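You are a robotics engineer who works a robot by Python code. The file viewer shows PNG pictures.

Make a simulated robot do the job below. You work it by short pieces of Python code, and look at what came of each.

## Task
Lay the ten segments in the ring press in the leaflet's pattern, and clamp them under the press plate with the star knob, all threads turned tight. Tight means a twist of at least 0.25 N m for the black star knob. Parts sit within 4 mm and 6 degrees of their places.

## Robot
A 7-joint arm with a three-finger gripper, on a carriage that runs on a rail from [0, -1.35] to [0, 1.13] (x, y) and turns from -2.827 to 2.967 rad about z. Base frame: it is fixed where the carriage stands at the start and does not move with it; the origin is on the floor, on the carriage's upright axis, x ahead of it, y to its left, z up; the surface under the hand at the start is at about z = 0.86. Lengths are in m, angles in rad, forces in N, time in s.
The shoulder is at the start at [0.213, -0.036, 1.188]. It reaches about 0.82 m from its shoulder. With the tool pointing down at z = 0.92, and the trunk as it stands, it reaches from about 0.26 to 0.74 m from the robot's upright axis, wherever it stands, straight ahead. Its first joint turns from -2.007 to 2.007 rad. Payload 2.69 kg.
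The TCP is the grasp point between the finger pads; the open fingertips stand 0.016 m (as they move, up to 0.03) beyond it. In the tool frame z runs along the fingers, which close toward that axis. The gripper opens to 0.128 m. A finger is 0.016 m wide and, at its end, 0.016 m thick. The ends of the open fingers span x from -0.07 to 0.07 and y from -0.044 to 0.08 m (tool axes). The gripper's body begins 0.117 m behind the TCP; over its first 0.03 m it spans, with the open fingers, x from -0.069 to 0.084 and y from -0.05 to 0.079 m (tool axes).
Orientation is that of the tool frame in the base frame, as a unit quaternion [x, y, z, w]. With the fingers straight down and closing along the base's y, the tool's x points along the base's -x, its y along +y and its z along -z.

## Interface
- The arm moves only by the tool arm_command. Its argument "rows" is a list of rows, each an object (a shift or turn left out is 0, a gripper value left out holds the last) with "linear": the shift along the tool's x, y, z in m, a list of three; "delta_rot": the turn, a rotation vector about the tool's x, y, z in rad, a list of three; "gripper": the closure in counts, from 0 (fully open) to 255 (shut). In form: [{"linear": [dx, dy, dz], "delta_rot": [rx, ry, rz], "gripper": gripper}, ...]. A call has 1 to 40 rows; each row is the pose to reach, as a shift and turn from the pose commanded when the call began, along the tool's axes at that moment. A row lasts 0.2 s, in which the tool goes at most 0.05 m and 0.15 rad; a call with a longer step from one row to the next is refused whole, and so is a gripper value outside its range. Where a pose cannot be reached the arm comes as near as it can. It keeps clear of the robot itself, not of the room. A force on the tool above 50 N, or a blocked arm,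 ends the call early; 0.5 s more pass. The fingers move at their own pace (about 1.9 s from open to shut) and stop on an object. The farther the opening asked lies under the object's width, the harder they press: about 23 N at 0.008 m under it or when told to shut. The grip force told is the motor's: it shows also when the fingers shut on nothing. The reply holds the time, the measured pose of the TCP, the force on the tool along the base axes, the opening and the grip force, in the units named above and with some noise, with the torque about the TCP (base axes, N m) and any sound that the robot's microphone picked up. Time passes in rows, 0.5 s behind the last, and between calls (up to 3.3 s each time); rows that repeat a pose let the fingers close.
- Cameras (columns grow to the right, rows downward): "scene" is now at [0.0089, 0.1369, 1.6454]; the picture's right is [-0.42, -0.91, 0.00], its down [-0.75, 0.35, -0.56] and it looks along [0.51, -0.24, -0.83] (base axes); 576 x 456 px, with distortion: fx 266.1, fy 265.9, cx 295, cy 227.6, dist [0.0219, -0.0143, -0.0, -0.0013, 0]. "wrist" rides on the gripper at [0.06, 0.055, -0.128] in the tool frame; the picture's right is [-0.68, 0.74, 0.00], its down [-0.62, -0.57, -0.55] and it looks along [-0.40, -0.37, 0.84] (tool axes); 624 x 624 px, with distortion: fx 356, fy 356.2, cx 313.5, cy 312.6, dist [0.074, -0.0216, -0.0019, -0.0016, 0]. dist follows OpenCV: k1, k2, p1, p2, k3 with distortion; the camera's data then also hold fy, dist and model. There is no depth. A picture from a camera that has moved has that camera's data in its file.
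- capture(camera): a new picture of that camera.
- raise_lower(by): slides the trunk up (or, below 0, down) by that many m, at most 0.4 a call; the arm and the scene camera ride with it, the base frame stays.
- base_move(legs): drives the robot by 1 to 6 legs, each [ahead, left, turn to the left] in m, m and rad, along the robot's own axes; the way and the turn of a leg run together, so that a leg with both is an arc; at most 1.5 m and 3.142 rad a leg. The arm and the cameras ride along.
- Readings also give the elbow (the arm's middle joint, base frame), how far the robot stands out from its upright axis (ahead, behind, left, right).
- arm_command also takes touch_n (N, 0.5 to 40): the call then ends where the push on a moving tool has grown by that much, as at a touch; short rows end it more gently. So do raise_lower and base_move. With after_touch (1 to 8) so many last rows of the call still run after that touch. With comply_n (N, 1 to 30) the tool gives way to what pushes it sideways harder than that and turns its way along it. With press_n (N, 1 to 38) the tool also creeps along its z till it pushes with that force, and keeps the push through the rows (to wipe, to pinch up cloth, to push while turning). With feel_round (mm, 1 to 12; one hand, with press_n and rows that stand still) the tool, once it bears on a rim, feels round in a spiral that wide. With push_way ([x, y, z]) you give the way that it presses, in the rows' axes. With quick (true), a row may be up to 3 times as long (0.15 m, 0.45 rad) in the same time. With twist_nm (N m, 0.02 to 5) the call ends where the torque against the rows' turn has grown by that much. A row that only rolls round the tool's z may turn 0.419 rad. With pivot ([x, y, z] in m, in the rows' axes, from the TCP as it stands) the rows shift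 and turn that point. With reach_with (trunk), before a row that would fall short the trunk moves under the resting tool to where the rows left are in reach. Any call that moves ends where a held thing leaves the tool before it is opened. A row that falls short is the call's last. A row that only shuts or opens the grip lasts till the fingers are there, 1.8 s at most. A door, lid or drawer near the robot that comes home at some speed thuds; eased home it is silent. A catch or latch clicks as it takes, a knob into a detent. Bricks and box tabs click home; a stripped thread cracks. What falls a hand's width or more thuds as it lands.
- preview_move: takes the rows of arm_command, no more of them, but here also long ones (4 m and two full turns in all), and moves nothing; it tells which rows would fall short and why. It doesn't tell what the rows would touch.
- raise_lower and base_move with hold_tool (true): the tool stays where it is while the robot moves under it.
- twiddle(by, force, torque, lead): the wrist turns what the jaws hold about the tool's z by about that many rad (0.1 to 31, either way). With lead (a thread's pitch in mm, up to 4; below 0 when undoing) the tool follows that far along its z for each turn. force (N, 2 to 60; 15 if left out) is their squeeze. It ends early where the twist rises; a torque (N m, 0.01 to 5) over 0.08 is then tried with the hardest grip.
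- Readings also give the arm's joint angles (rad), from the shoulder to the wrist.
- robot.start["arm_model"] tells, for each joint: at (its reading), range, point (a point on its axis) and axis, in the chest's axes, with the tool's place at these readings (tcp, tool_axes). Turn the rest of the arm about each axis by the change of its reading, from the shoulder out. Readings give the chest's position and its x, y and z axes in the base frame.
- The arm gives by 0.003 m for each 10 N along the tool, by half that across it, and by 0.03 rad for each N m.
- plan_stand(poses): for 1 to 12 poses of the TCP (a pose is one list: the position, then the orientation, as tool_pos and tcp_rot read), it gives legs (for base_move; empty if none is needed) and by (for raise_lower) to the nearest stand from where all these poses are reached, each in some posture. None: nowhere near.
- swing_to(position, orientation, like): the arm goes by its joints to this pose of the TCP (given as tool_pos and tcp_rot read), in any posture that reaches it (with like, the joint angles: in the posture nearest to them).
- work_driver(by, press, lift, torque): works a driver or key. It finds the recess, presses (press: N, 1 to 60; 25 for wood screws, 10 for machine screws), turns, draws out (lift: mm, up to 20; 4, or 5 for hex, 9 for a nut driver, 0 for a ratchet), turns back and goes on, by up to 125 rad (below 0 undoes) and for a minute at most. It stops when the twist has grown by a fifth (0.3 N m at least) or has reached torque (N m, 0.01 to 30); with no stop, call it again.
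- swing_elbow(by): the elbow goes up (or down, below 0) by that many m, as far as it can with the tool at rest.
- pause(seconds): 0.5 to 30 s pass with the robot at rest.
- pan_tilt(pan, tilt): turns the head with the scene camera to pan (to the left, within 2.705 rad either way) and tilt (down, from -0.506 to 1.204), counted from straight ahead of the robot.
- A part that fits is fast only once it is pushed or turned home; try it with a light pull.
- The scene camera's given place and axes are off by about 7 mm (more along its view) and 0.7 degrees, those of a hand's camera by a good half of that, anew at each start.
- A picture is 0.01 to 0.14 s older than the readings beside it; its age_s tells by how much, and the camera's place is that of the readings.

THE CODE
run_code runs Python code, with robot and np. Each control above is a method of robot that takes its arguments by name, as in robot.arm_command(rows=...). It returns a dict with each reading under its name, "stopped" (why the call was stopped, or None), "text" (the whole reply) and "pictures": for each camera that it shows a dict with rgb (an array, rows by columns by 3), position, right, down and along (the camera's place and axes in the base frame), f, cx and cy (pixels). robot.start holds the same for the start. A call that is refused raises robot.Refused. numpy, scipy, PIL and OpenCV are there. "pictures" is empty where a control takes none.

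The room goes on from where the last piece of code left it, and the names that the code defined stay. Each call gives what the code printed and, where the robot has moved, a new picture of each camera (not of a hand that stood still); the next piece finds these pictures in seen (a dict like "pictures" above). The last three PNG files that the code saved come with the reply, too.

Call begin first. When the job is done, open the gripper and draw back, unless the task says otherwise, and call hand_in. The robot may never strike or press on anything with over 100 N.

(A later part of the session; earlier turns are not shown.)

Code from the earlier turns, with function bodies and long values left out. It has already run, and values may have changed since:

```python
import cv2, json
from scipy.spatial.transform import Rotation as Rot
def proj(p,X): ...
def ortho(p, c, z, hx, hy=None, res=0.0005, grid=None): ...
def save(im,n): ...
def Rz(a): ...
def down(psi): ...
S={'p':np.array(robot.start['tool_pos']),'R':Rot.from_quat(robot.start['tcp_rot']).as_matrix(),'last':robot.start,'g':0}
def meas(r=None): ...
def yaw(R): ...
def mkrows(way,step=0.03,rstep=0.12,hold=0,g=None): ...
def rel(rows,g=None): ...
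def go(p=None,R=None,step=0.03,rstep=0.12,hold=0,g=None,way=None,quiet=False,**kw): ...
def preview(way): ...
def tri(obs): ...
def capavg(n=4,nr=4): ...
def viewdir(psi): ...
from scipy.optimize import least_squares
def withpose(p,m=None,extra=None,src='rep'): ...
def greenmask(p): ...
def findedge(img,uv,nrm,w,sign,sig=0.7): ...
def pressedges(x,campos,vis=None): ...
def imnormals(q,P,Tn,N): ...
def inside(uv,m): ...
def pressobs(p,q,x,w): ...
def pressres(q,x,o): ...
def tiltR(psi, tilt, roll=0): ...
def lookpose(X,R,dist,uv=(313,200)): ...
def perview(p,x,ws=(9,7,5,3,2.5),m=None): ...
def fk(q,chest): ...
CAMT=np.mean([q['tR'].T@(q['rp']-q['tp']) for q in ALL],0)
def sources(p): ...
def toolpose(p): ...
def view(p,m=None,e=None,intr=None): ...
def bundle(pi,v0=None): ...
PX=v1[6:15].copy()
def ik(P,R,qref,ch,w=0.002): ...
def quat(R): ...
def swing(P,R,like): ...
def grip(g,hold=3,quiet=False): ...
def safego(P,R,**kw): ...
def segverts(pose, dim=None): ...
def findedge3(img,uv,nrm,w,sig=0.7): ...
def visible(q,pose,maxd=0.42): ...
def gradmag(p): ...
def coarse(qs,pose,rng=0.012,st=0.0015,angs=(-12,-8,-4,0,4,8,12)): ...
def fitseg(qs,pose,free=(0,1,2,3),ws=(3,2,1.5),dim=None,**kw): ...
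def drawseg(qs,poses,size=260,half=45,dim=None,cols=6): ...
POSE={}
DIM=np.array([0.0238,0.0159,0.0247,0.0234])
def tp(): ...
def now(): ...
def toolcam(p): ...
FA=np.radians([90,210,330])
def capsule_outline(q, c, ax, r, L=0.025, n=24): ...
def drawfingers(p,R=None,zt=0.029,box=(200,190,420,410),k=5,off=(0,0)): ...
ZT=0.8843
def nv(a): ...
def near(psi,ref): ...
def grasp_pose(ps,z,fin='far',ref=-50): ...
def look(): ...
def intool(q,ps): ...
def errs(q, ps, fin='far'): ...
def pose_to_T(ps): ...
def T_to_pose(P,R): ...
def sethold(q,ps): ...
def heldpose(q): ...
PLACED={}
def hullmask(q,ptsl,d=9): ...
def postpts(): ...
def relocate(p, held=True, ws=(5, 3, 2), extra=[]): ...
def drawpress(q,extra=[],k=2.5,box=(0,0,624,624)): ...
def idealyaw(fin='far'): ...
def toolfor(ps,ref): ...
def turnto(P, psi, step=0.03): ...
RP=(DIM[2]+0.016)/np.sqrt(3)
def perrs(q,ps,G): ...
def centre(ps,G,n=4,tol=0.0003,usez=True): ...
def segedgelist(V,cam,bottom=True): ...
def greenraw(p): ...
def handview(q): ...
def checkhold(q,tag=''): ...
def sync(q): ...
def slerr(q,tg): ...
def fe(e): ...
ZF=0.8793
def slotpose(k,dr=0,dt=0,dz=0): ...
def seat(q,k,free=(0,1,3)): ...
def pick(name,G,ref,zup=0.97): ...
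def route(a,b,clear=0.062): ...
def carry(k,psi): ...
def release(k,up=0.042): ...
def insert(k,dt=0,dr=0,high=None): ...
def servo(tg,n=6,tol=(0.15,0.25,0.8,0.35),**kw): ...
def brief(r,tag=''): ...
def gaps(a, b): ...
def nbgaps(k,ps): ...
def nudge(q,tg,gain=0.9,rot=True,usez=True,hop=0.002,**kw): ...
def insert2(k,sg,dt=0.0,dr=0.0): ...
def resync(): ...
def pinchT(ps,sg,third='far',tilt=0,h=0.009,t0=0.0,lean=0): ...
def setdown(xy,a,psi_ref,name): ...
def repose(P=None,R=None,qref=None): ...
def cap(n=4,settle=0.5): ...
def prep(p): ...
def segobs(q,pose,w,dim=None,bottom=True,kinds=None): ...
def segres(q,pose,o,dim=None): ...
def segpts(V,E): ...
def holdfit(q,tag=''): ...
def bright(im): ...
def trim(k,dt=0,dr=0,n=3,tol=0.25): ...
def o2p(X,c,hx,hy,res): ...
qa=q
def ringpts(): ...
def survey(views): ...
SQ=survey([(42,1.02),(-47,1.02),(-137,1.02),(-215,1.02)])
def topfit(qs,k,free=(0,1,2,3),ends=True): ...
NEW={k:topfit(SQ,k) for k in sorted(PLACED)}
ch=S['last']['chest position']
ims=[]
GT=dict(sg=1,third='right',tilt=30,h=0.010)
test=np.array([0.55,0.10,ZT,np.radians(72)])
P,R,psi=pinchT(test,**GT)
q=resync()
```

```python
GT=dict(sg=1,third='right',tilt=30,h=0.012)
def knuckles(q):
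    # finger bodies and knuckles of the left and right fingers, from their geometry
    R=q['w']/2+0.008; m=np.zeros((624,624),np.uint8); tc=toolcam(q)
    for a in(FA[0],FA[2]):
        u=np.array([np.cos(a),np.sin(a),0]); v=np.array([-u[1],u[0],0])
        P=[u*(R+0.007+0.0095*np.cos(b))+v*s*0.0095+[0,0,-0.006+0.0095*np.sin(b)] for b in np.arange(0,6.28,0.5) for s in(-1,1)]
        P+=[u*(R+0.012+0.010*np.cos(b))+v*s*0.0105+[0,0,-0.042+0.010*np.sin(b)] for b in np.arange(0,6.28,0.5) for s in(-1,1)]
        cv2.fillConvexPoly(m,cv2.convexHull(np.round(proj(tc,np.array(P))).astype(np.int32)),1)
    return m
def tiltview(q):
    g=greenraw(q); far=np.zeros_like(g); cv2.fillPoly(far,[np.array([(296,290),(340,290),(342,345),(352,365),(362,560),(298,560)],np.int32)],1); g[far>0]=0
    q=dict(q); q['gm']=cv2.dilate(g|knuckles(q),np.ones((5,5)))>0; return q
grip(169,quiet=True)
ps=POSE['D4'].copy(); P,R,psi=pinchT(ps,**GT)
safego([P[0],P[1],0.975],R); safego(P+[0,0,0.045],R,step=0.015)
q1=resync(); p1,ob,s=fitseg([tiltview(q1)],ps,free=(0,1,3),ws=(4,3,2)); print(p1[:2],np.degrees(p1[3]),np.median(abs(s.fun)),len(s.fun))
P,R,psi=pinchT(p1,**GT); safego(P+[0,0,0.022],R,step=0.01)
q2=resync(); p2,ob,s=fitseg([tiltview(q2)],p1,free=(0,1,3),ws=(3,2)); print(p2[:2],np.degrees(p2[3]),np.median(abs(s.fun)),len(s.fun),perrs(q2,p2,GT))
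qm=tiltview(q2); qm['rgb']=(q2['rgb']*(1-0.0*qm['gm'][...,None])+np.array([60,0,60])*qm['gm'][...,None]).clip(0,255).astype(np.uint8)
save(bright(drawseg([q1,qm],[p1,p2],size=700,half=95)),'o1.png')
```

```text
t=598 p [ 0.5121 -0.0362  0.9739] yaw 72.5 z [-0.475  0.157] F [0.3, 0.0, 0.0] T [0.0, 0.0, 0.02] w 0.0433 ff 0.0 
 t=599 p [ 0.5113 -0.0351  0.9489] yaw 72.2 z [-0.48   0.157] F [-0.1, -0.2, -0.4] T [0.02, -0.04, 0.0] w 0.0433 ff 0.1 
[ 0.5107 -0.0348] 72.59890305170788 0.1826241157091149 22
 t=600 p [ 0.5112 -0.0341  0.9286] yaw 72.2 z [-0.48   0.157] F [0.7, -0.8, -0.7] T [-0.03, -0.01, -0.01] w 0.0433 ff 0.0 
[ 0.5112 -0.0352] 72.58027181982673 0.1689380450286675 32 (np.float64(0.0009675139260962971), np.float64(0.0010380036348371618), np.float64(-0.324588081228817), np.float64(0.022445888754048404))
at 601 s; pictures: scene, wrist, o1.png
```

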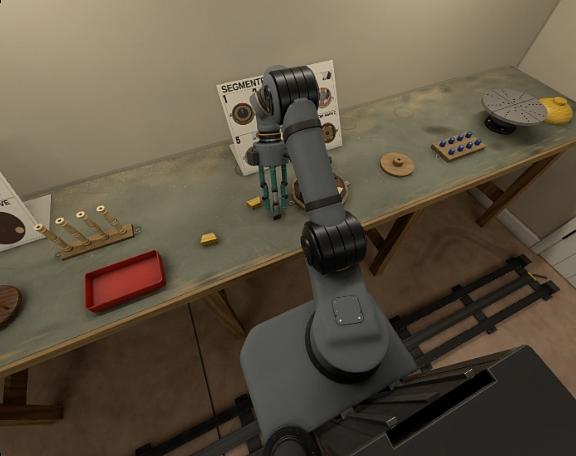

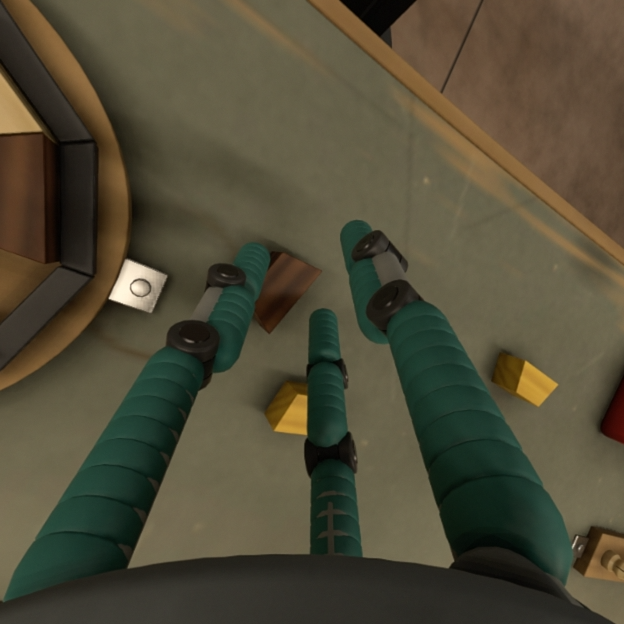

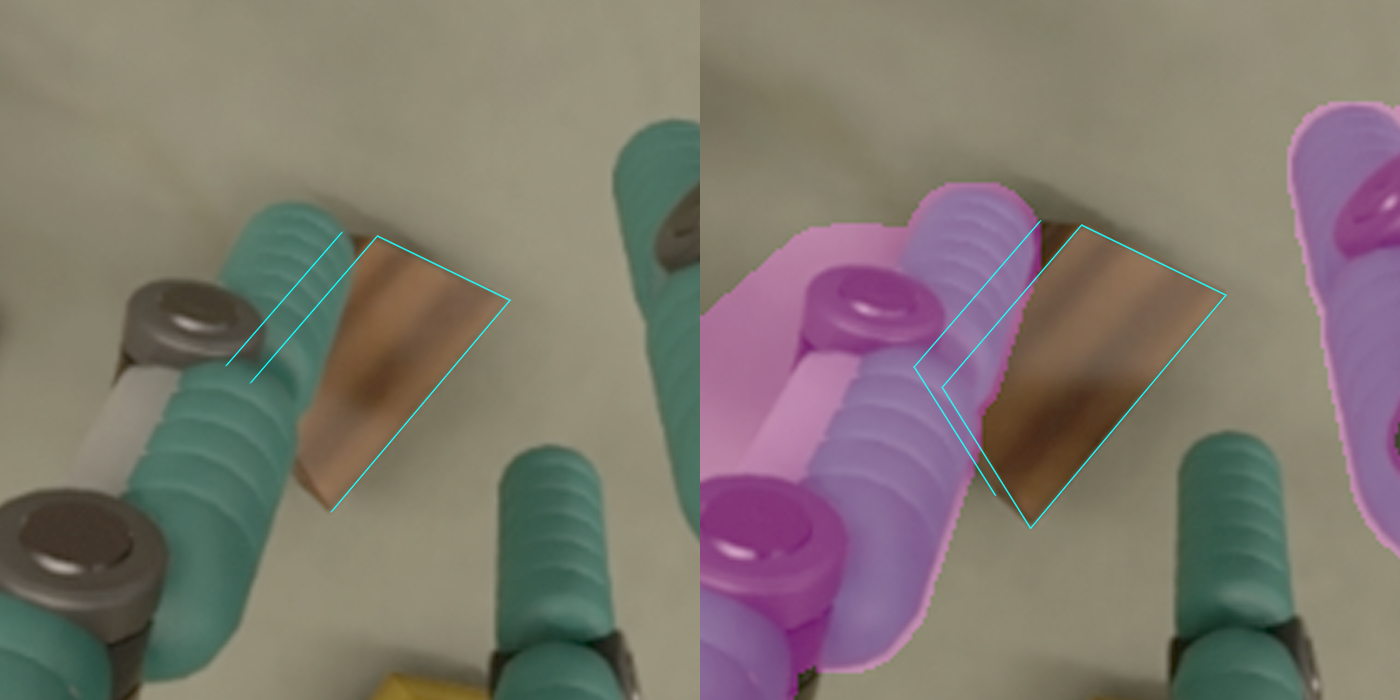

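```python
def centreT(ps,G,n=3,tol=0.0004):
    for i in range(n+1):
        q=resync(); ps,ob,s=fitseg([tiltview(q)],ps,free=(0,1,3),ws=(3,2,1.5)); e=perrs(q,ps,G)
        print(' centre',ps[:2],'%.1f'%np.degrees(ps[3]),'res %.2f n=%d'%(np.median(abs(s.fun)),len(s.fun)),'err n %.2f t %.2f yaw %.2f z %.2f'%(e[0]*1e3,e[1]*1e3,e[2],e[3]*1e3))
        if (abs(e[0])<tol and abs(e[1])<0.001 and abs(e[2])<0.6 and abs(e[3])<0.0008) or i==n: break
        assert max(abs(e[0]),abs(e[1]))<0.004
        go(S['p']-0.65*e[0]*nv(ps[3])-0.65*e[1]*nv(ps[3]+np.pi/2)-np.array([0,0,0.7*e[3]]),Rz(-e[2] if abs(e[2])>0.3 else 0)@S['R'],hold=1,quiet=True)
    return q,ps,e
def holdT(q,tag=''):
    p0=heldpose(q); ps,ob,s=fitseg([tiltview(q)],p0,free=(0,1,3),ws=(2.5,1.5))
    d=ps-p0; print(' holdT',tag,'dn %.2f dt %.2f dyaw %.2f res %.2f n=%d'%(np.dot(d[:3],nv(ps[3]))*1e3,np.dot(d[:3],nv(ps[3]+np.pi/2))*1e3,np.degrees(d[3]),np.median(abs(s.fun)),len(s.fun)),S['last']['grip_width'],S['last']['finger_force']); return ps
def gripT(ps):
    P,R,psi=pinchT(ps,**GT); r=go(way=[(P+[0,0,0.02],R),(P,R)],step=0.004,touch_n=4); assert not r['stopped']
    q,ps,e=centreT(ps,GT); qs=[q]; pss=[ps]
    grip(186,hold=1,quiet=True); r=grip(207,hold=4)
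    q=resync(); ps,ob,s=fitseg([tiltview(q)],ps,free=(0,1,3),ws=(3,2,1.5)); print(' gripped',ps[:2],np.degrees(ps[3]),np.median(abs(s.fun)),np.round(perrs(q,ps,GT),4)); sethold(q,ps); qs.append(q); pss.append(ps)
    go(S['p']+[0,0,0.005],step=0.002,quiet=True); q=resync(); qs.append(q); pss.append(holdT(q,'up'))
    return qs,pss
qs,pss=gripT(p2)
p0=S['p'].copy(); Ra=S['R'].copy()
go(way=[(p0+[-0.025,0.01,0],Rz(15)@Ra),(p0+[0.0,0.0,0],Ra)],step=0.025); q=resync(); qs.append(q); pss.append(holdT(q,'swung'))
save(bright(drawseg(qs,pss,size=470,half=65)),'o1.png')
```

```text
t=602 p [ 0.5126 -0.0353  0.9051] yaw 72.7 z [-0.476  0.148] F [0.4, -0.7, 0.1] T [0.0, 0.0, -0.01] w 0.0433 ff 0.1 
 centre [ 0.511  -0.0351] 72.7 res 0.32 n=56 err n -0.20 t -1.04 yaw 0.00 z -0.54
 centre [ 0.5108 -0.0354] 73.1 res 0.36 n=54 err n -0.23 t -0.08 yaw -0.26 z 0.01
grip 207 t=611 p [ 0.511  -0.0356  0.9052] yaw 72.7 z [-0.478  0.14 ] F [-0.4, 0.0, -1.0] T [-0.01, 0.02, 0.01] w 0.0299 ff 13.7 
 gripped [ 0.5101 -0.0351] 72.69990033932271 0.22569124760344883 [ 0.     -0.0002  0.1387 -0.0005]
 holdT up dn 0.01 dt 0.24 dyaw -0.39 res 0.28 n=30 0.0299 12.9
 t=614 p [ 0.5114 -0.0351  0.91  ] yaw 72.6 z [-0.477  0.144] F [0.6, -0.8, 0.0] T [0.0, 0.01, -0.01] w 0.0297 ff 13.6 
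 holdT swung dn -0.01 dt 0.23 dyaw -0.32 res 0.26 n=29 0.0297 13.6
at 615 s; pictures: scene, wrist, o1.png
```

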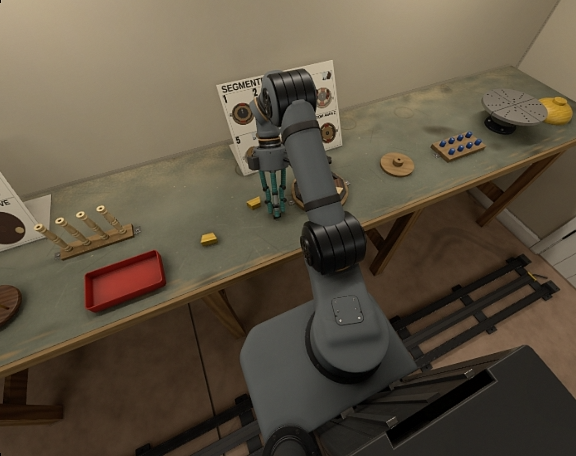

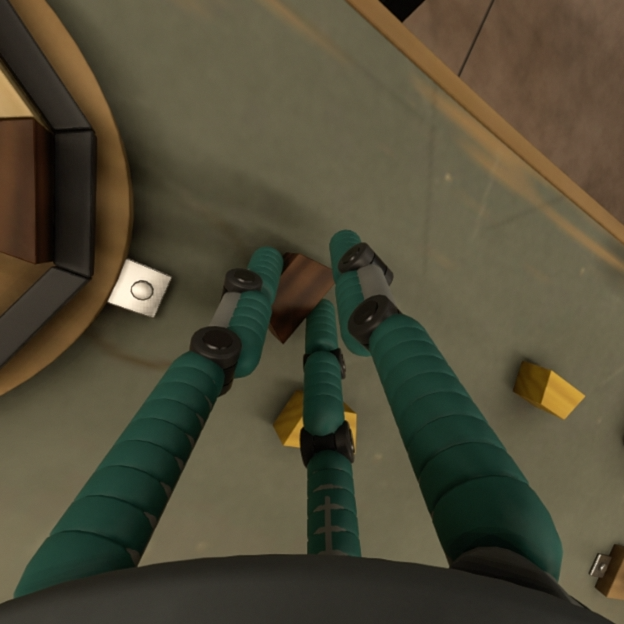

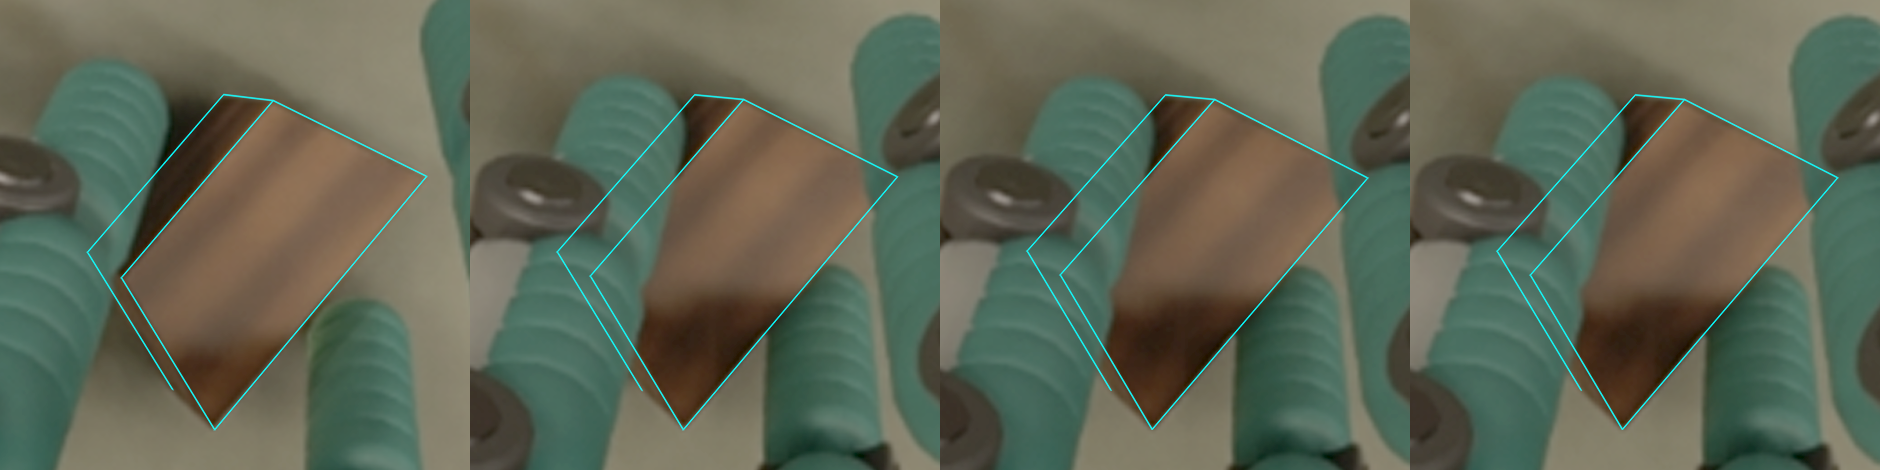

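```python
def relocate2(p,held=True,ws=(4,2.5,1.5)):
    # pose of the picture from the press's edges and the long top edges and free ends of the laid segments
    q=relocate(p,held); e=p['e'].copy(); o=p['po']
    for w in ws[1:]:
        q=view(p,e=e); occ=[postpts()]+([segverts(heldpose(q))] if held else []); m=hullmask(q,occ,7)|p['gm']; so=[]
        for k,ps in PLACED.items():
            ps=ps.copy(); ps[2]-=0.0005; V=segverts(ps); E=[x for x in segedgelist(V,q['position']) if x[2] in('sil','in') and not((x[0]==1 and (k+1)%10 in PLACED) or (x[0]==3 and (k-1)%10 in PLACED))]
            if not E: continue
            P,T,K=segpts(V,E); uv=proj(q,P); t=proj(q,P+1e-4*T)-uv; t/=np.linalg.norm(t,axis=1,keepdims=True)+1e-12; n=np.stack([-t[:,1],t[:,0]],1)
            d,g=findedge3(q['fl'],uv,n,w); ok=(g>4)&inside(uv,m); so.append((ps,(uv+d[:,None]*n,n,ok,E,K,g)))
        def f(e):
            v=view(p,e=e); return np.concatenate([pressres(v,PX,o)]+[0.7*segres(v,ps,x) for ps,x in so]+[e[:2]*100,[e[2]*1000],e[3:5]*700,[e[5]*200]])
        s=least_squares(f,e,loss='soft_l1',f_scale=0.5,x_scale=1e-3); e=s.x
    p['e']=e; p['pres']=np.median(abs(s.fun[:-6])); p['nseg']=sum(x[2].sum() for _,x in so); return view(p)
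def endoffs(q,k):
    # how far the neighbours' free top edges lie from where the model has them (mm, + = into the slot)
    out={}; m=hullmask(q,[postpts(),segverts(heldpose(q))],5)|q['gm']
    for kk,(i,j) in(((k-1)%10,(1,2)),((k+1)%10,(3,0))):
        ps=PLACED[kk].copy(); ps[2]-=0.0005; V=segverts(ps); P,T,K=segpts(V,[(i,j,'sil')]); N=np.cross(T,[0,0,1.]); uv,n=imnormals(q,P,T,N)
        d,g=findedge3(q['fl'],uv,n,2.0); ok=(g>3)&inside(uv,m); sc=((proj(q,P+1e-3*N)-uv)*n).sum(1)
        out[kk]=(round(float(np.median((d/sc)[ok])),2) if ok.any() else None,int(ok.sum()))
    return out
def lookT(k):
    q=relocate2(cap()); sync(q); h=heldpose(q); hb=h.copy(); Ph,Rh=pose_to_T(h); hb[:2]=(Ph+Rh@[0,0,-DIM[3]])[:2]
    print('  ',fe(slerr(q,slotpose(k))),'res %.2f n=%d+%d'%(q['pres'],q['po'][2].sum(),q['nseg']),nbgaps(k,hb),endoffs(q,k)); return q
def showT(q,name='o2.png'): save(drawpress(q,[(heldpose(q),(0,255,255))]+[(v-[0,0,0.0005,0],(255,255,0)) for v in PLACED.values()],k=3.2,box=(110,110,450,450)),name)
def best_dt(k,dr):
    g=nbgaps(k,slotpose(k,dr)); return (g['hi'].min()-g['lo'].min())/2/0.951*1e-3
dr=0.0003; dt=best_dt(2,dr); print(dt,nbgaps(2,slotpose(2,dr,dt)))
go(S['p']+[0,0,0.05],step=0.015,quiet=True); q=resync(); ph=holdT(q,'high'); sethold(q,ph)
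P,R=toolfor(slotpose(2,dr,dt,0.036),0); safego(P,R,step=0.02); print(S['last']['joint angles'])
q=lookT(2); holdT(q); showT(q)
```

```text
0.00040483701366982126 {'lo': array([1.22, 1.02]), 'hi': array([1.46, 1.03])}
 holdT high dn -0.02 dt 0.04 dyaw -0.13 res 0.13 n=30 0.0301 13.2
 t=618 p [ 0.5601 -0.1488  0.9595] yaw 72.6 z [-0.476  0.145] F [-0.8, -0.1, -0.7] T [0.02, 0.0, -0.01] w 0.0295 ff 13.6 
[0.351, -0.079, 1.086, 0.773, -0.806, 2.267, -2.358]
   n 1.63 t 0.82 z 36.65 yaw 0.26 tilt 0.01 -0.14 res 0.18 n=86+192 {'lo': array([2.11, 1.8 ]), 'hi': array([1.39, 1.08])} {1: (None, 0), 3: (None, 0)}
 holdT  dn -0.02 dt -0.33 dyaw 0.36 res 0.12 n=30 0.0295 13.5
at 619 s; pictures: scene, wrist, o2.png
```

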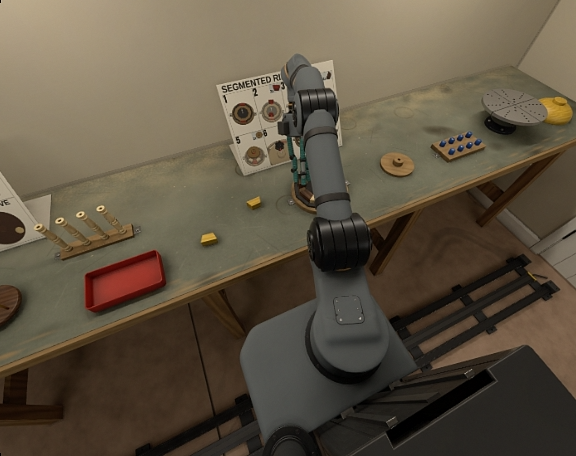

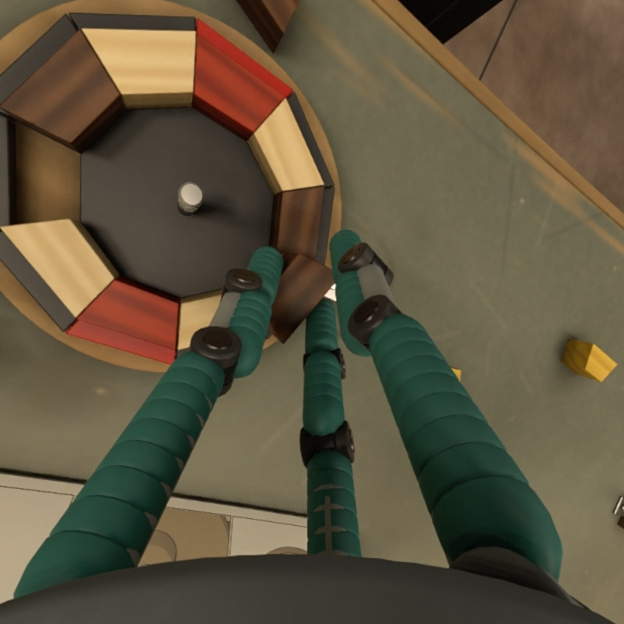

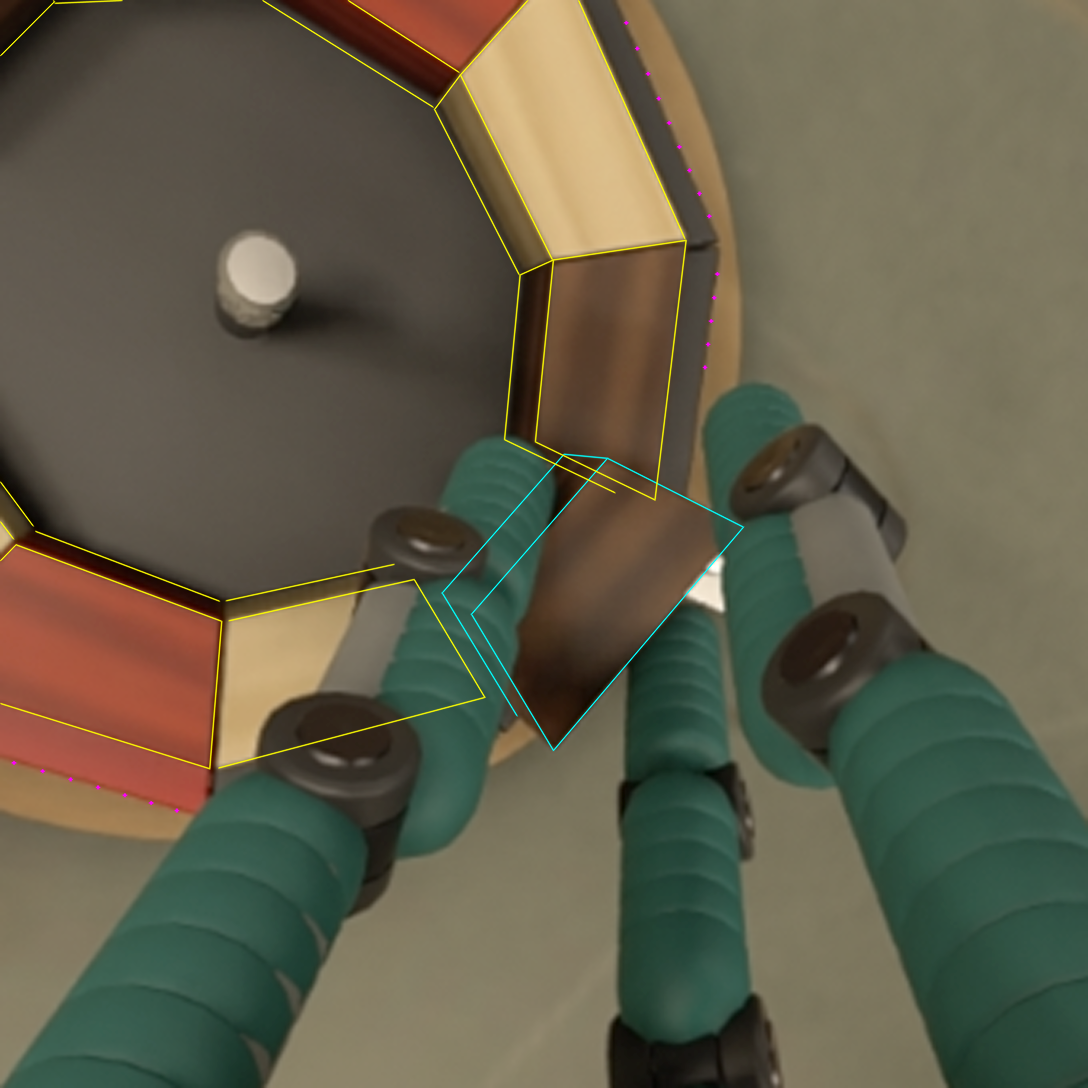

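```python
def servoT(k,tg,n=6,tol=(0.3,0.35,0.9,0.4),**kw):
    for i in range(n+1):
        q=lookT(k); e=slerr(q,tg)
        if (np.abs(e[:4])<tol).all() or i==n: break
        r=nudge(q,tg,step=0.003,gain=0.85 if max(abs(e[:2]))>1.8 else 0.65,**kw)
        if r['stopped']: raise RuntimeError('touched')
    return q,e
def insertT(k,dr=0.0003):
    dt=best_dt(k,dr)
    q,e=servoT(k,slotpose(k,dr+0.0025,dt,0.027),n=4,tol=(0.6,0.4,1.2,0.5))
    r=go(S['p']-[0,0,e[2]*1e-3+0.027-0.010],step=0.0015,touch_n=2.5,quiet=True)
    if r['stopped']: showT(lookT(k)); raise RuntimeError('touched on the way down')
    q,e=servoT(k,slotpose(k,dr,dt,0.010),n=6,tol=(0.3,0.4,1.0,0.5),touch_n=3); holdT(q)
    r=go(S['p']-[0,0,e[2]*1e-3+0.010+0.003],step=0.001,touch_n=3,quiet=True)
    q=lookT(k); holdT(q); print(S['last']['mean force']); showT(q); return q
q=insertT(2)
```

```text
n 1.67 t 0.82 z 36.69 yaw 0.27 tilt 0.01 -0.13 res 0.18 n=86+193 {'lo': array([2.12, 1.81]), 'hi': array([1.41, 1.1 ])} {1: (None, 0), 3: (None, 0)}
   n 1.48 t 0.07 z 26.89 yaw 0.27 tilt -0.03 -0.14 res 0.19 n=71+187 {'lo': array([1.36, 1.04]), 'hi': array([2.05, 1.75])} {1: (None, 0), 3: (None, 0)}
   n 1.94 t 0.09 z 26.64 yaw -0.21 tilt -0.03 -0.13 res 0.19 n=72+188 {'lo': array([1.35, 1.25]), 'hi': array([2.33, 1.8 ])} {1: (None, 0), 3: (None, 0)}
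   n 2.77 t -0.04 z 26.59 yaw -0.22 tilt -0.03 -0.15 res 0.18 n=70+186 {'lo': array([1.48, 1.39]), 'hi': array([2.7 , 2.18])} {1: (None, 0), 3: (0.25, 1)}
   n 2.86 t -0.10 z 27.10 yaw 0.28 tilt -0.00 -0.12 res 0.17 n=66+188 {'lo': array([1.62, 1.3 ]), 'hi': array([2.65, 2.35])} {1: (None, 0), 3: (0.27, 1)}
   n 3.08 t 0.63 z 9.68 yaw 0.24 tilt -0.00 -0.18 res 0.15 n=50+155 {'lo': array([2.37, 2.06]), 'hi': array([2.04, 1.72])} {1: (None, 0), 3: (0.43, 1)}
   n 0.12 t 0.75 z 9.56 yaw -0.22 tilt -0.02 -0.15 res 0.16 n=51+158 {'lo': array([1.42, 1.32]), 'hi': array([1.14, 0.62])} {1: (None, 0), 3: (None, 0)}
 holdT  dn -0.04 dt -0.29 dyaw 0.65 res 0.19 n=33 0.0297 13.3
!! t=633 p [ 0.56   -0.1504  0.9233] yaw 72.0 z [-0.473  0.151] F [-0.1, 0.2, -0.3] T [-0.01, 0.0, -0.03] w 0.0297 ff 13.8 STOP: stopped in row 13: the force on the tool changed by as much as was asked; t
   n 0.38 t 0.21 z 0.13 yaw -0.25 tilt -0.02 -0.20 res 0.15 n=51+146 {'lo': array([0.98, 0.9 ]), 'hi': array([1.74, 1.2 ])} {1: (None, 0), 3: (None, 0)}
 holdT  dn -0.09 dt -0.38 dyaw 0.10 res 0.37 n=30 0.0297 13.4
[-0.02, 0.07, 0.04]
at 633 s; pictures: scene, wrist, o2.png
```

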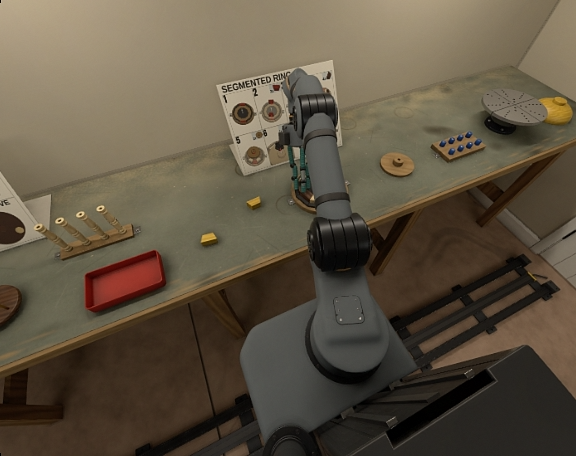

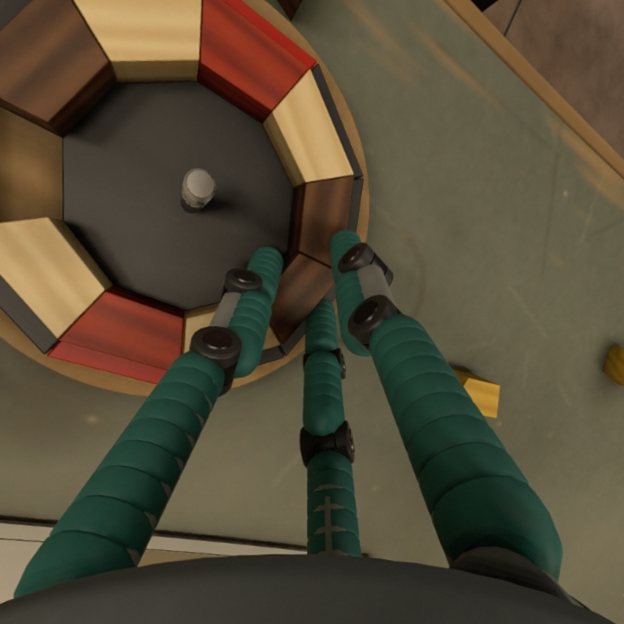

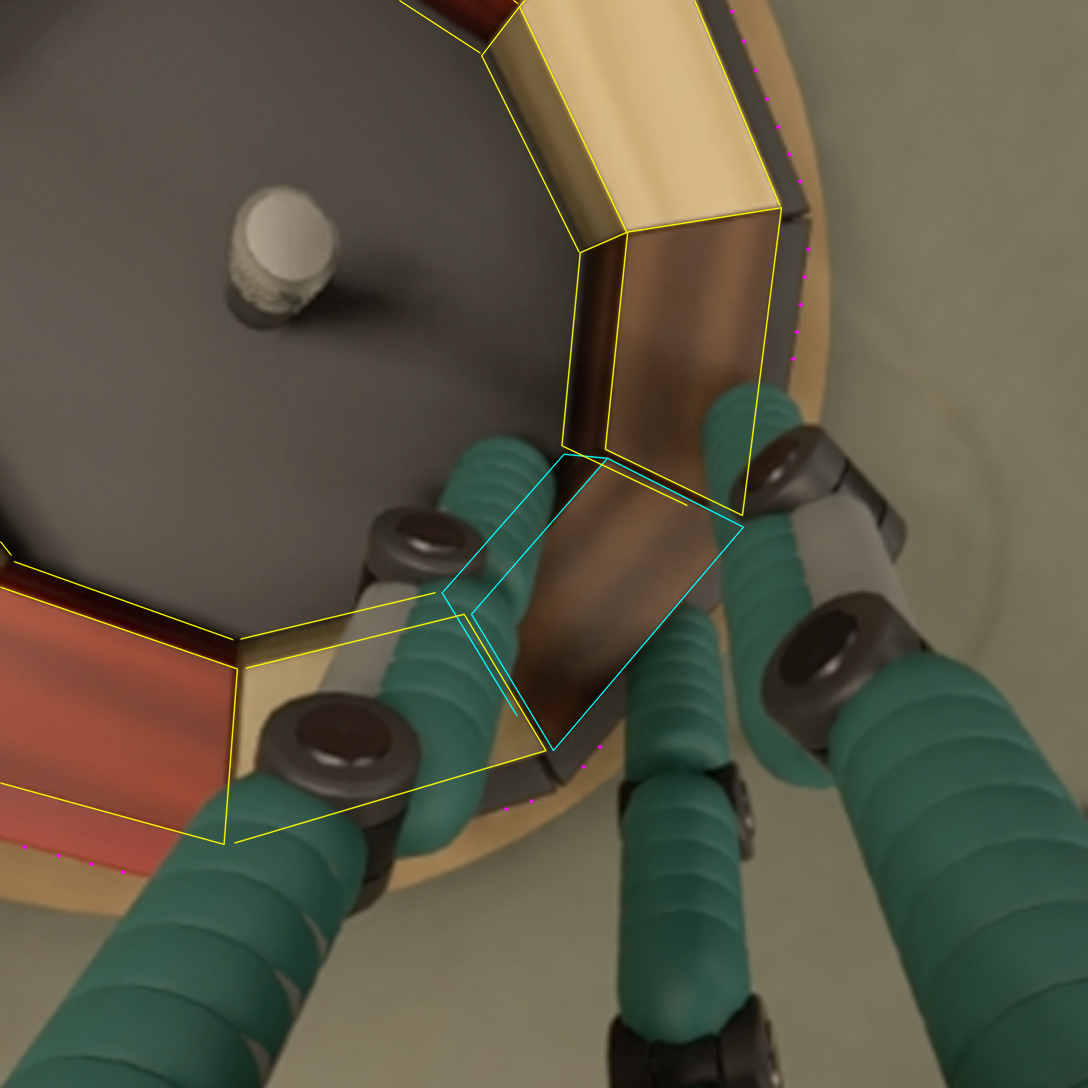

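```python
h=heldpose(q); PLACED[2]=np.r_[h[:2],ZF+DIM[3],h[3]]
grip(180,hold=2)
r=go(S['p']+[0,0,0.03],step=0.004,touch_n=4); assert not r['stopped']
safego([S['p'][0]-0.02,S['p'][1],1.0],Rot.from_rotvec(nv(np.radians(72))*np.radians(-15)).as_matrix()@S['R'])
safego([0.48,-0.15,1.01],down(72)); S['psi']=72
q=relocate2(cap(),held=False); sync(q); topfit([q],2,free=(0,1,3))
save(drawpress(q,[(v-[0,0,0.0005,0],(255,255,0)) for v in PLACED.values()],k=1.6),'o2.png')
turnto([0.42,-0.22,1.0],-81)
G2=dict(sg=-1,t0=-0.004)
ps=POSE['D2'].copy(); ps[2]=ZT; P,R,psi=pinchT(ps,**G2); safego([P[0],P[1],0.955],R)
q=resync(); ps,ob,s=fitseg([q],ps,free=(0,1,3),ws=(4,3,2)); print(ps[:2],np.degrees(ps[3]),np.median(abs(s.fun)),len(s.fun))
P,R,psi=pinchT(ps,**G2); Ropen=S['last']['grip_width']/2+0.008
for a in FA: c=P+R@[Ropen*np.cos(a),Ropen*np.sin(a),0.021]; print('gap to the disc, mm',(np.linalg.norm(c[:2]-PX[:2])-0.008-0.0995)*1e3)
```

```text
grip 180 t=634 p [ 0.5598 -0.1505  0.9236] yaw 72.0 z [-0.473  0.151] F [-0.3, -0.5, 1.0] T [0.01, 0.0, 0.04] w 0.0374 ff 0.1 
 t=636 p [ 0.5601 -0.1506  0.9528] yaw 72.0 z [-0.473  0.151] F [-0.5, 0.8, 0.7] T [-0.03, -0.01, -0.05] w 0.0374 ff 0.2 
 t=637 p [ 0.5381 -0.1504  0.9994] yaw 72.1 z [-0.238  0.074] F [-1.0, -0.8, 0.1] T [0.03, 0.03, -0.01] w 0.0374 ff 0.1 
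 t=639 p [ 0.4793 -0.1498  1.0099] yaw 72.0 z [ 0.006 -0.001] F [0.0, 0.4, 1.2] T [-0.01, -0.04, -0.02] w 0.0374 ff 0.1 
 slot 2 n 0.15 t 1.90 z 0.00 yaw -0.12 res 0.02 n=19
 t=644 p [ 0.4215 -0.2203  0.9992] yaw -80.9 z [-0.002  0.001] F [0.7, 0.6, -0.2] T [-0.03, -0.03, 0.04] w 0.0374 ff 0.0 
   q [0.218, 0.511, 0.168, 2.136, -0.26, 0.979, 0.422]
 t=645 p [ 0.4044 -0.2316  0.9538] yaw -81.4 z [-0.002  0.001] F [-1.2, 0.6, 1.4] T [-0.02, 0.0, -0.03] w 0.0374 ff 0.1 
[ 0.4095 -0.2159] -22.040355515456454 0.2388790981062418 42
gap to the disc, mm 4.0660232504657055
gap to the disc, mm 46.06596843944358
gap to the disc, mm 45.66792829341515
at 646 s; pictures: scene, wrist, o2.png
```

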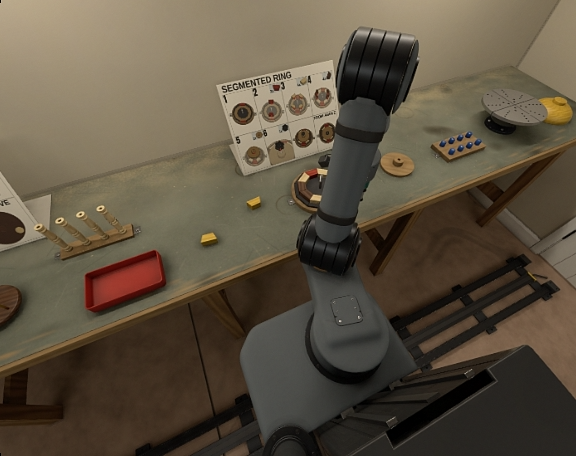

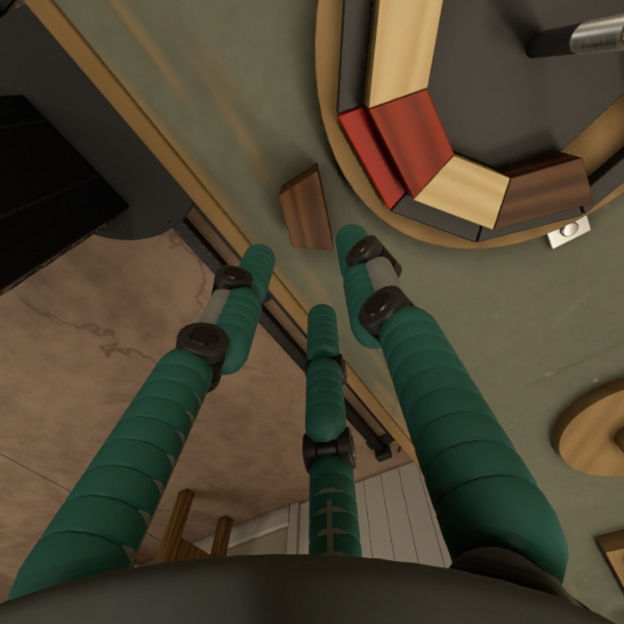

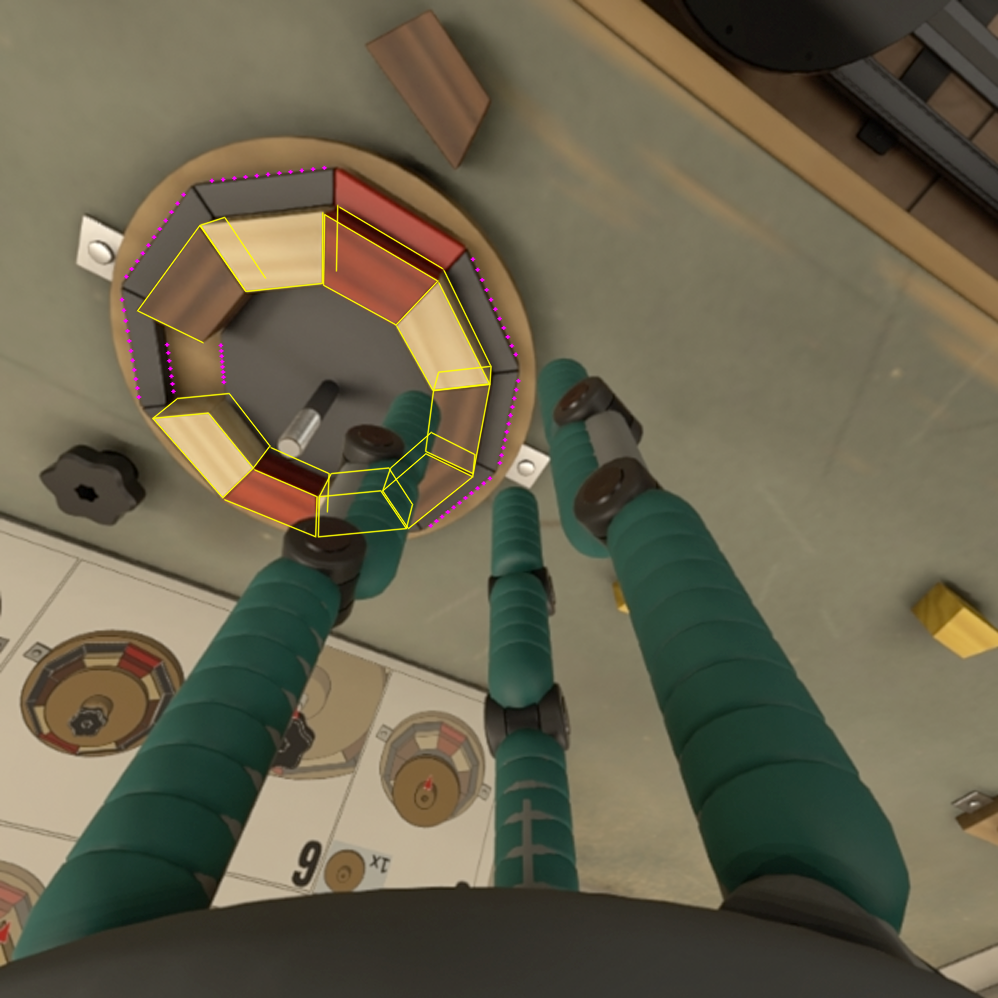

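```python
safego(P+[0,0,0.023],R,step=0.012,quiet=True)
q=resync(); ps,ob,s=fitseg([q],ps,free=(0,1,3),ws=(3,2)); print(ps[:2],np.median(abs(s.fun)),len(s.fun),np.round(perrs(q,ps,G2),4))
P,R,psi=pinchT(ps,**G2); r=go(way=[(P+[0,0,0.021],R),(P,R)],step=0.003,touch_n=3); assert not r['stopped']
q,ps,e=centre(ps,G2,n=2,tol=0.0005)
r=grip(207,hold=4); q=resync(); ps,ob,s=fitseg([handview(q)],ps,free=(0,1,3),ws=(3,2,1.5)); sethold(q,ps)
assert 0.029<r['grip_width']<0.033 and r['finger_force']>8
go(S['p']+[0,0,0.006],step=0.003,quiet=True); q=resync(); holdfit(q)
safego([0.41,-0.30,0.91],S['R'],step=0.015,quiet=True)
safego([0.46,-0.37,0.915],S['R'],step=0.02,quiet=True); S['psi']=-81
q=resync(); holdfit(q)
save(ortho(q,[0.54,-0.42],0.875,0.14,0.16,0.0004,0.05),'o1.png')
```

```text
[ 0.4095 -0.2153] 0.3170535216355859 42 [ 0.0003 -0.0005  0.1645  0.0235]
 t=649 p [ 0.4051 -0.231   0.8984] yaw -82.1 z [-0.002  0.001] F [0.6, 0.7, -0.5] T [0.02, -0.01, 0.01] w 0.0374 ff 0.1 
 centre [ 0.4103 -0.2156] -20.8 res 0.15 n=36 err n -0.10 t 0.12 yaw -1.39 z -0.14
 centre [ 0.4099 -0.2156] -20.7 res 0.19 n=37 err n -0.35 t 0.22 yaw 0.01 z 0.31
grip 207 t=652 p [ 0.4051 -0.2311  0.8986] yaw -80.8 z [-0.002  0.004] F [-0.6, -0.1, 0.9] T [0.0, 0.02, -0.01] w 0.0312 ff 13.8 
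 holdfit  dn 0.05 dt -0.02 dyaw 0.09 res 0.20 n=41
 holdfit  dn -0.08 dt -0.05 dyaw -0.56 res 0.31 n=39
at 657 s; pictures: scene, wrist, o1.png
```

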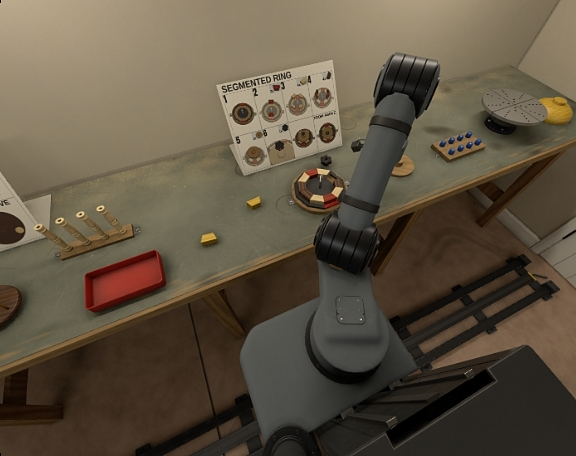

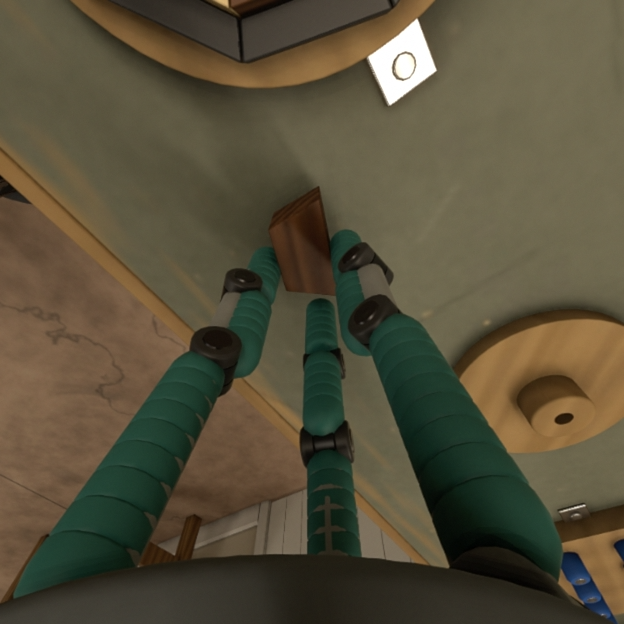

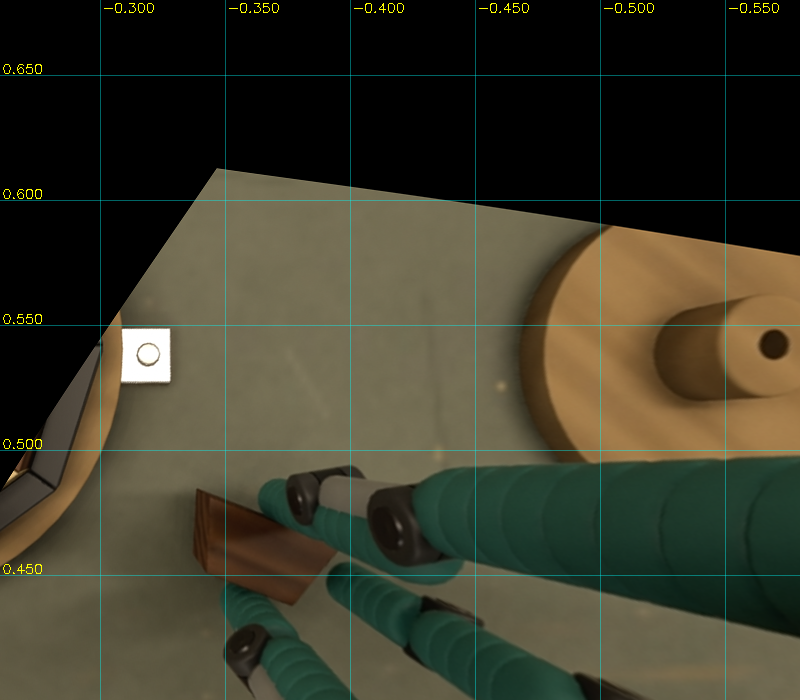

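```python
q=setdown((0.555,-0.385),288,-132,'D2')
go([*S['p'][:2],0.99],quiet=True)
ps=POSE['D2'].copy(); P,R,psi=pinchT(ps,**GT); print(P,R[:,2],psi,S['last']['joint angles'])
turnto([P[0],P[1],0.99],-72)
grip(169,quiet=True)
safego([P[0],P[1],0.975],R); print(S['last']['joint angles'])
q=resync(); safego(P+[0,0,0.045],R,step=0.015)
q1=resync(); p1,ob,s=fitseg([tiltview(q1)],ps,free=(0,1,3),ws=(4,3,2)); print(p1[:2],np.degrees(p1[3]),np.median(abs(s.fun)),len(s.fun))
P,R,psi=pinchT(p1,**GT); safego(P+[0,0,0.022],R,step=0.01); print(S['last']['joint angles'])
q2=resync(); p2,ob,s=fitseg([tiltview(q2)],p1,free=(0,1,3),ws=(3,2)); print(p2[:2],np.degrees(p2[3]),np.median(abs(s.fun)),len(s.fun),perrs(q2,p2,GT))
save(bright(drawseg([q1,q2],[p1,p2],size=600,half=85)),'o1.png')
```

```text
t=659 p [ 0.5414 -0.3916  0.9145] yaw -131.5 z [-0.001 -0.003] F [-0.6, 0.6, -0.4] T [0.04, 0.02, -0.02] w 0.0312 ff 13.6 
   q [0.394, 0.382, 0.918, 1.168, -0.346, 1.241, 1.178]
 hold  dn -0.21 dt -0.14 dyaw -0.31 res 0.14 n=32 w 0.0312 ff 13.9
!! t=664 p [ 0.5407 -0.3898  0.899 ] yaw -131.8 z [-0.001  0.008] F [0.3, 0.6, 1.2] T [0.0, 0.02, 0.03] w 0.0312 ff 13.5 STOP: stopped in row 9: the force on the tool changed by as much as was asked; th
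 down at [ 0.556  -0.385   0.8845 -1.2598  0.0052  0.0021]
 staged [ 0.5558 -0.3856] -72.8942203715336 0.16689676481166585
[ 0.5555 -0.3857  0.905 ] [ 0.4779  0.1471 -0.866 ] -72.8942203715336 [0.466, 0.291, 0.829, 1.023, -0.449, 1.545, 1.089]
 t=670 p [ 0.5552 -0.3849  0.9904] yaw -71.9 z [-0.001 -0.002] F [-0.2, 0.3, 0.9] T [0.03, 0.02, -0.01] w 0.0418 ff 0.1 
   q [0.588, 0.094, 0.838, 1.005, -0.457, 1.545, 0.119]
 t=672 p [ 0.5551 -0.3863  0.9743] yaw -72.7 z [0.477 0.146] F [0.1, -0.3, 0.1] T [-0.02, -0.02, 0.0] w 0.0428 ff 0.1 
[0.681, 0.258, 0.656, 1.599, 0.436, 0.97, -0.394]
 t=674 p [ 0.5534 -0.3873  0.9494] yaw -73.1 z [0.477 0.147] F [0.3, 0.5, -0.5] T [0.03, -0.01, -0.02] w 0.0428 ff 0.2 
[ 0.5552 -0.3848] -71.18976783517486 0.3922740117452832 24
 t=675 p [ 0.5549 -0.386   0.927 ] yaw -71.1 z [0.477 0.16 ] F [0.8, -0.1, 0.2] T [-0.01, -0.02, 0.01] w 0.0428 ff 0.1 
[0.674, 0.272, 0.764, 1.623, 0.552, 0.873, -0.518]
[ 0.5556 -0.3847] -72.22090556293031 0.16966223690886928 35 (np.float64(-6.339696051018017e-05), np.float64(0.00012961671850505934), np.float64(1.0100917561499556), np.float64(0.022055462589477104))
at 675 s; pictures: scene, wrist, o1.png
```

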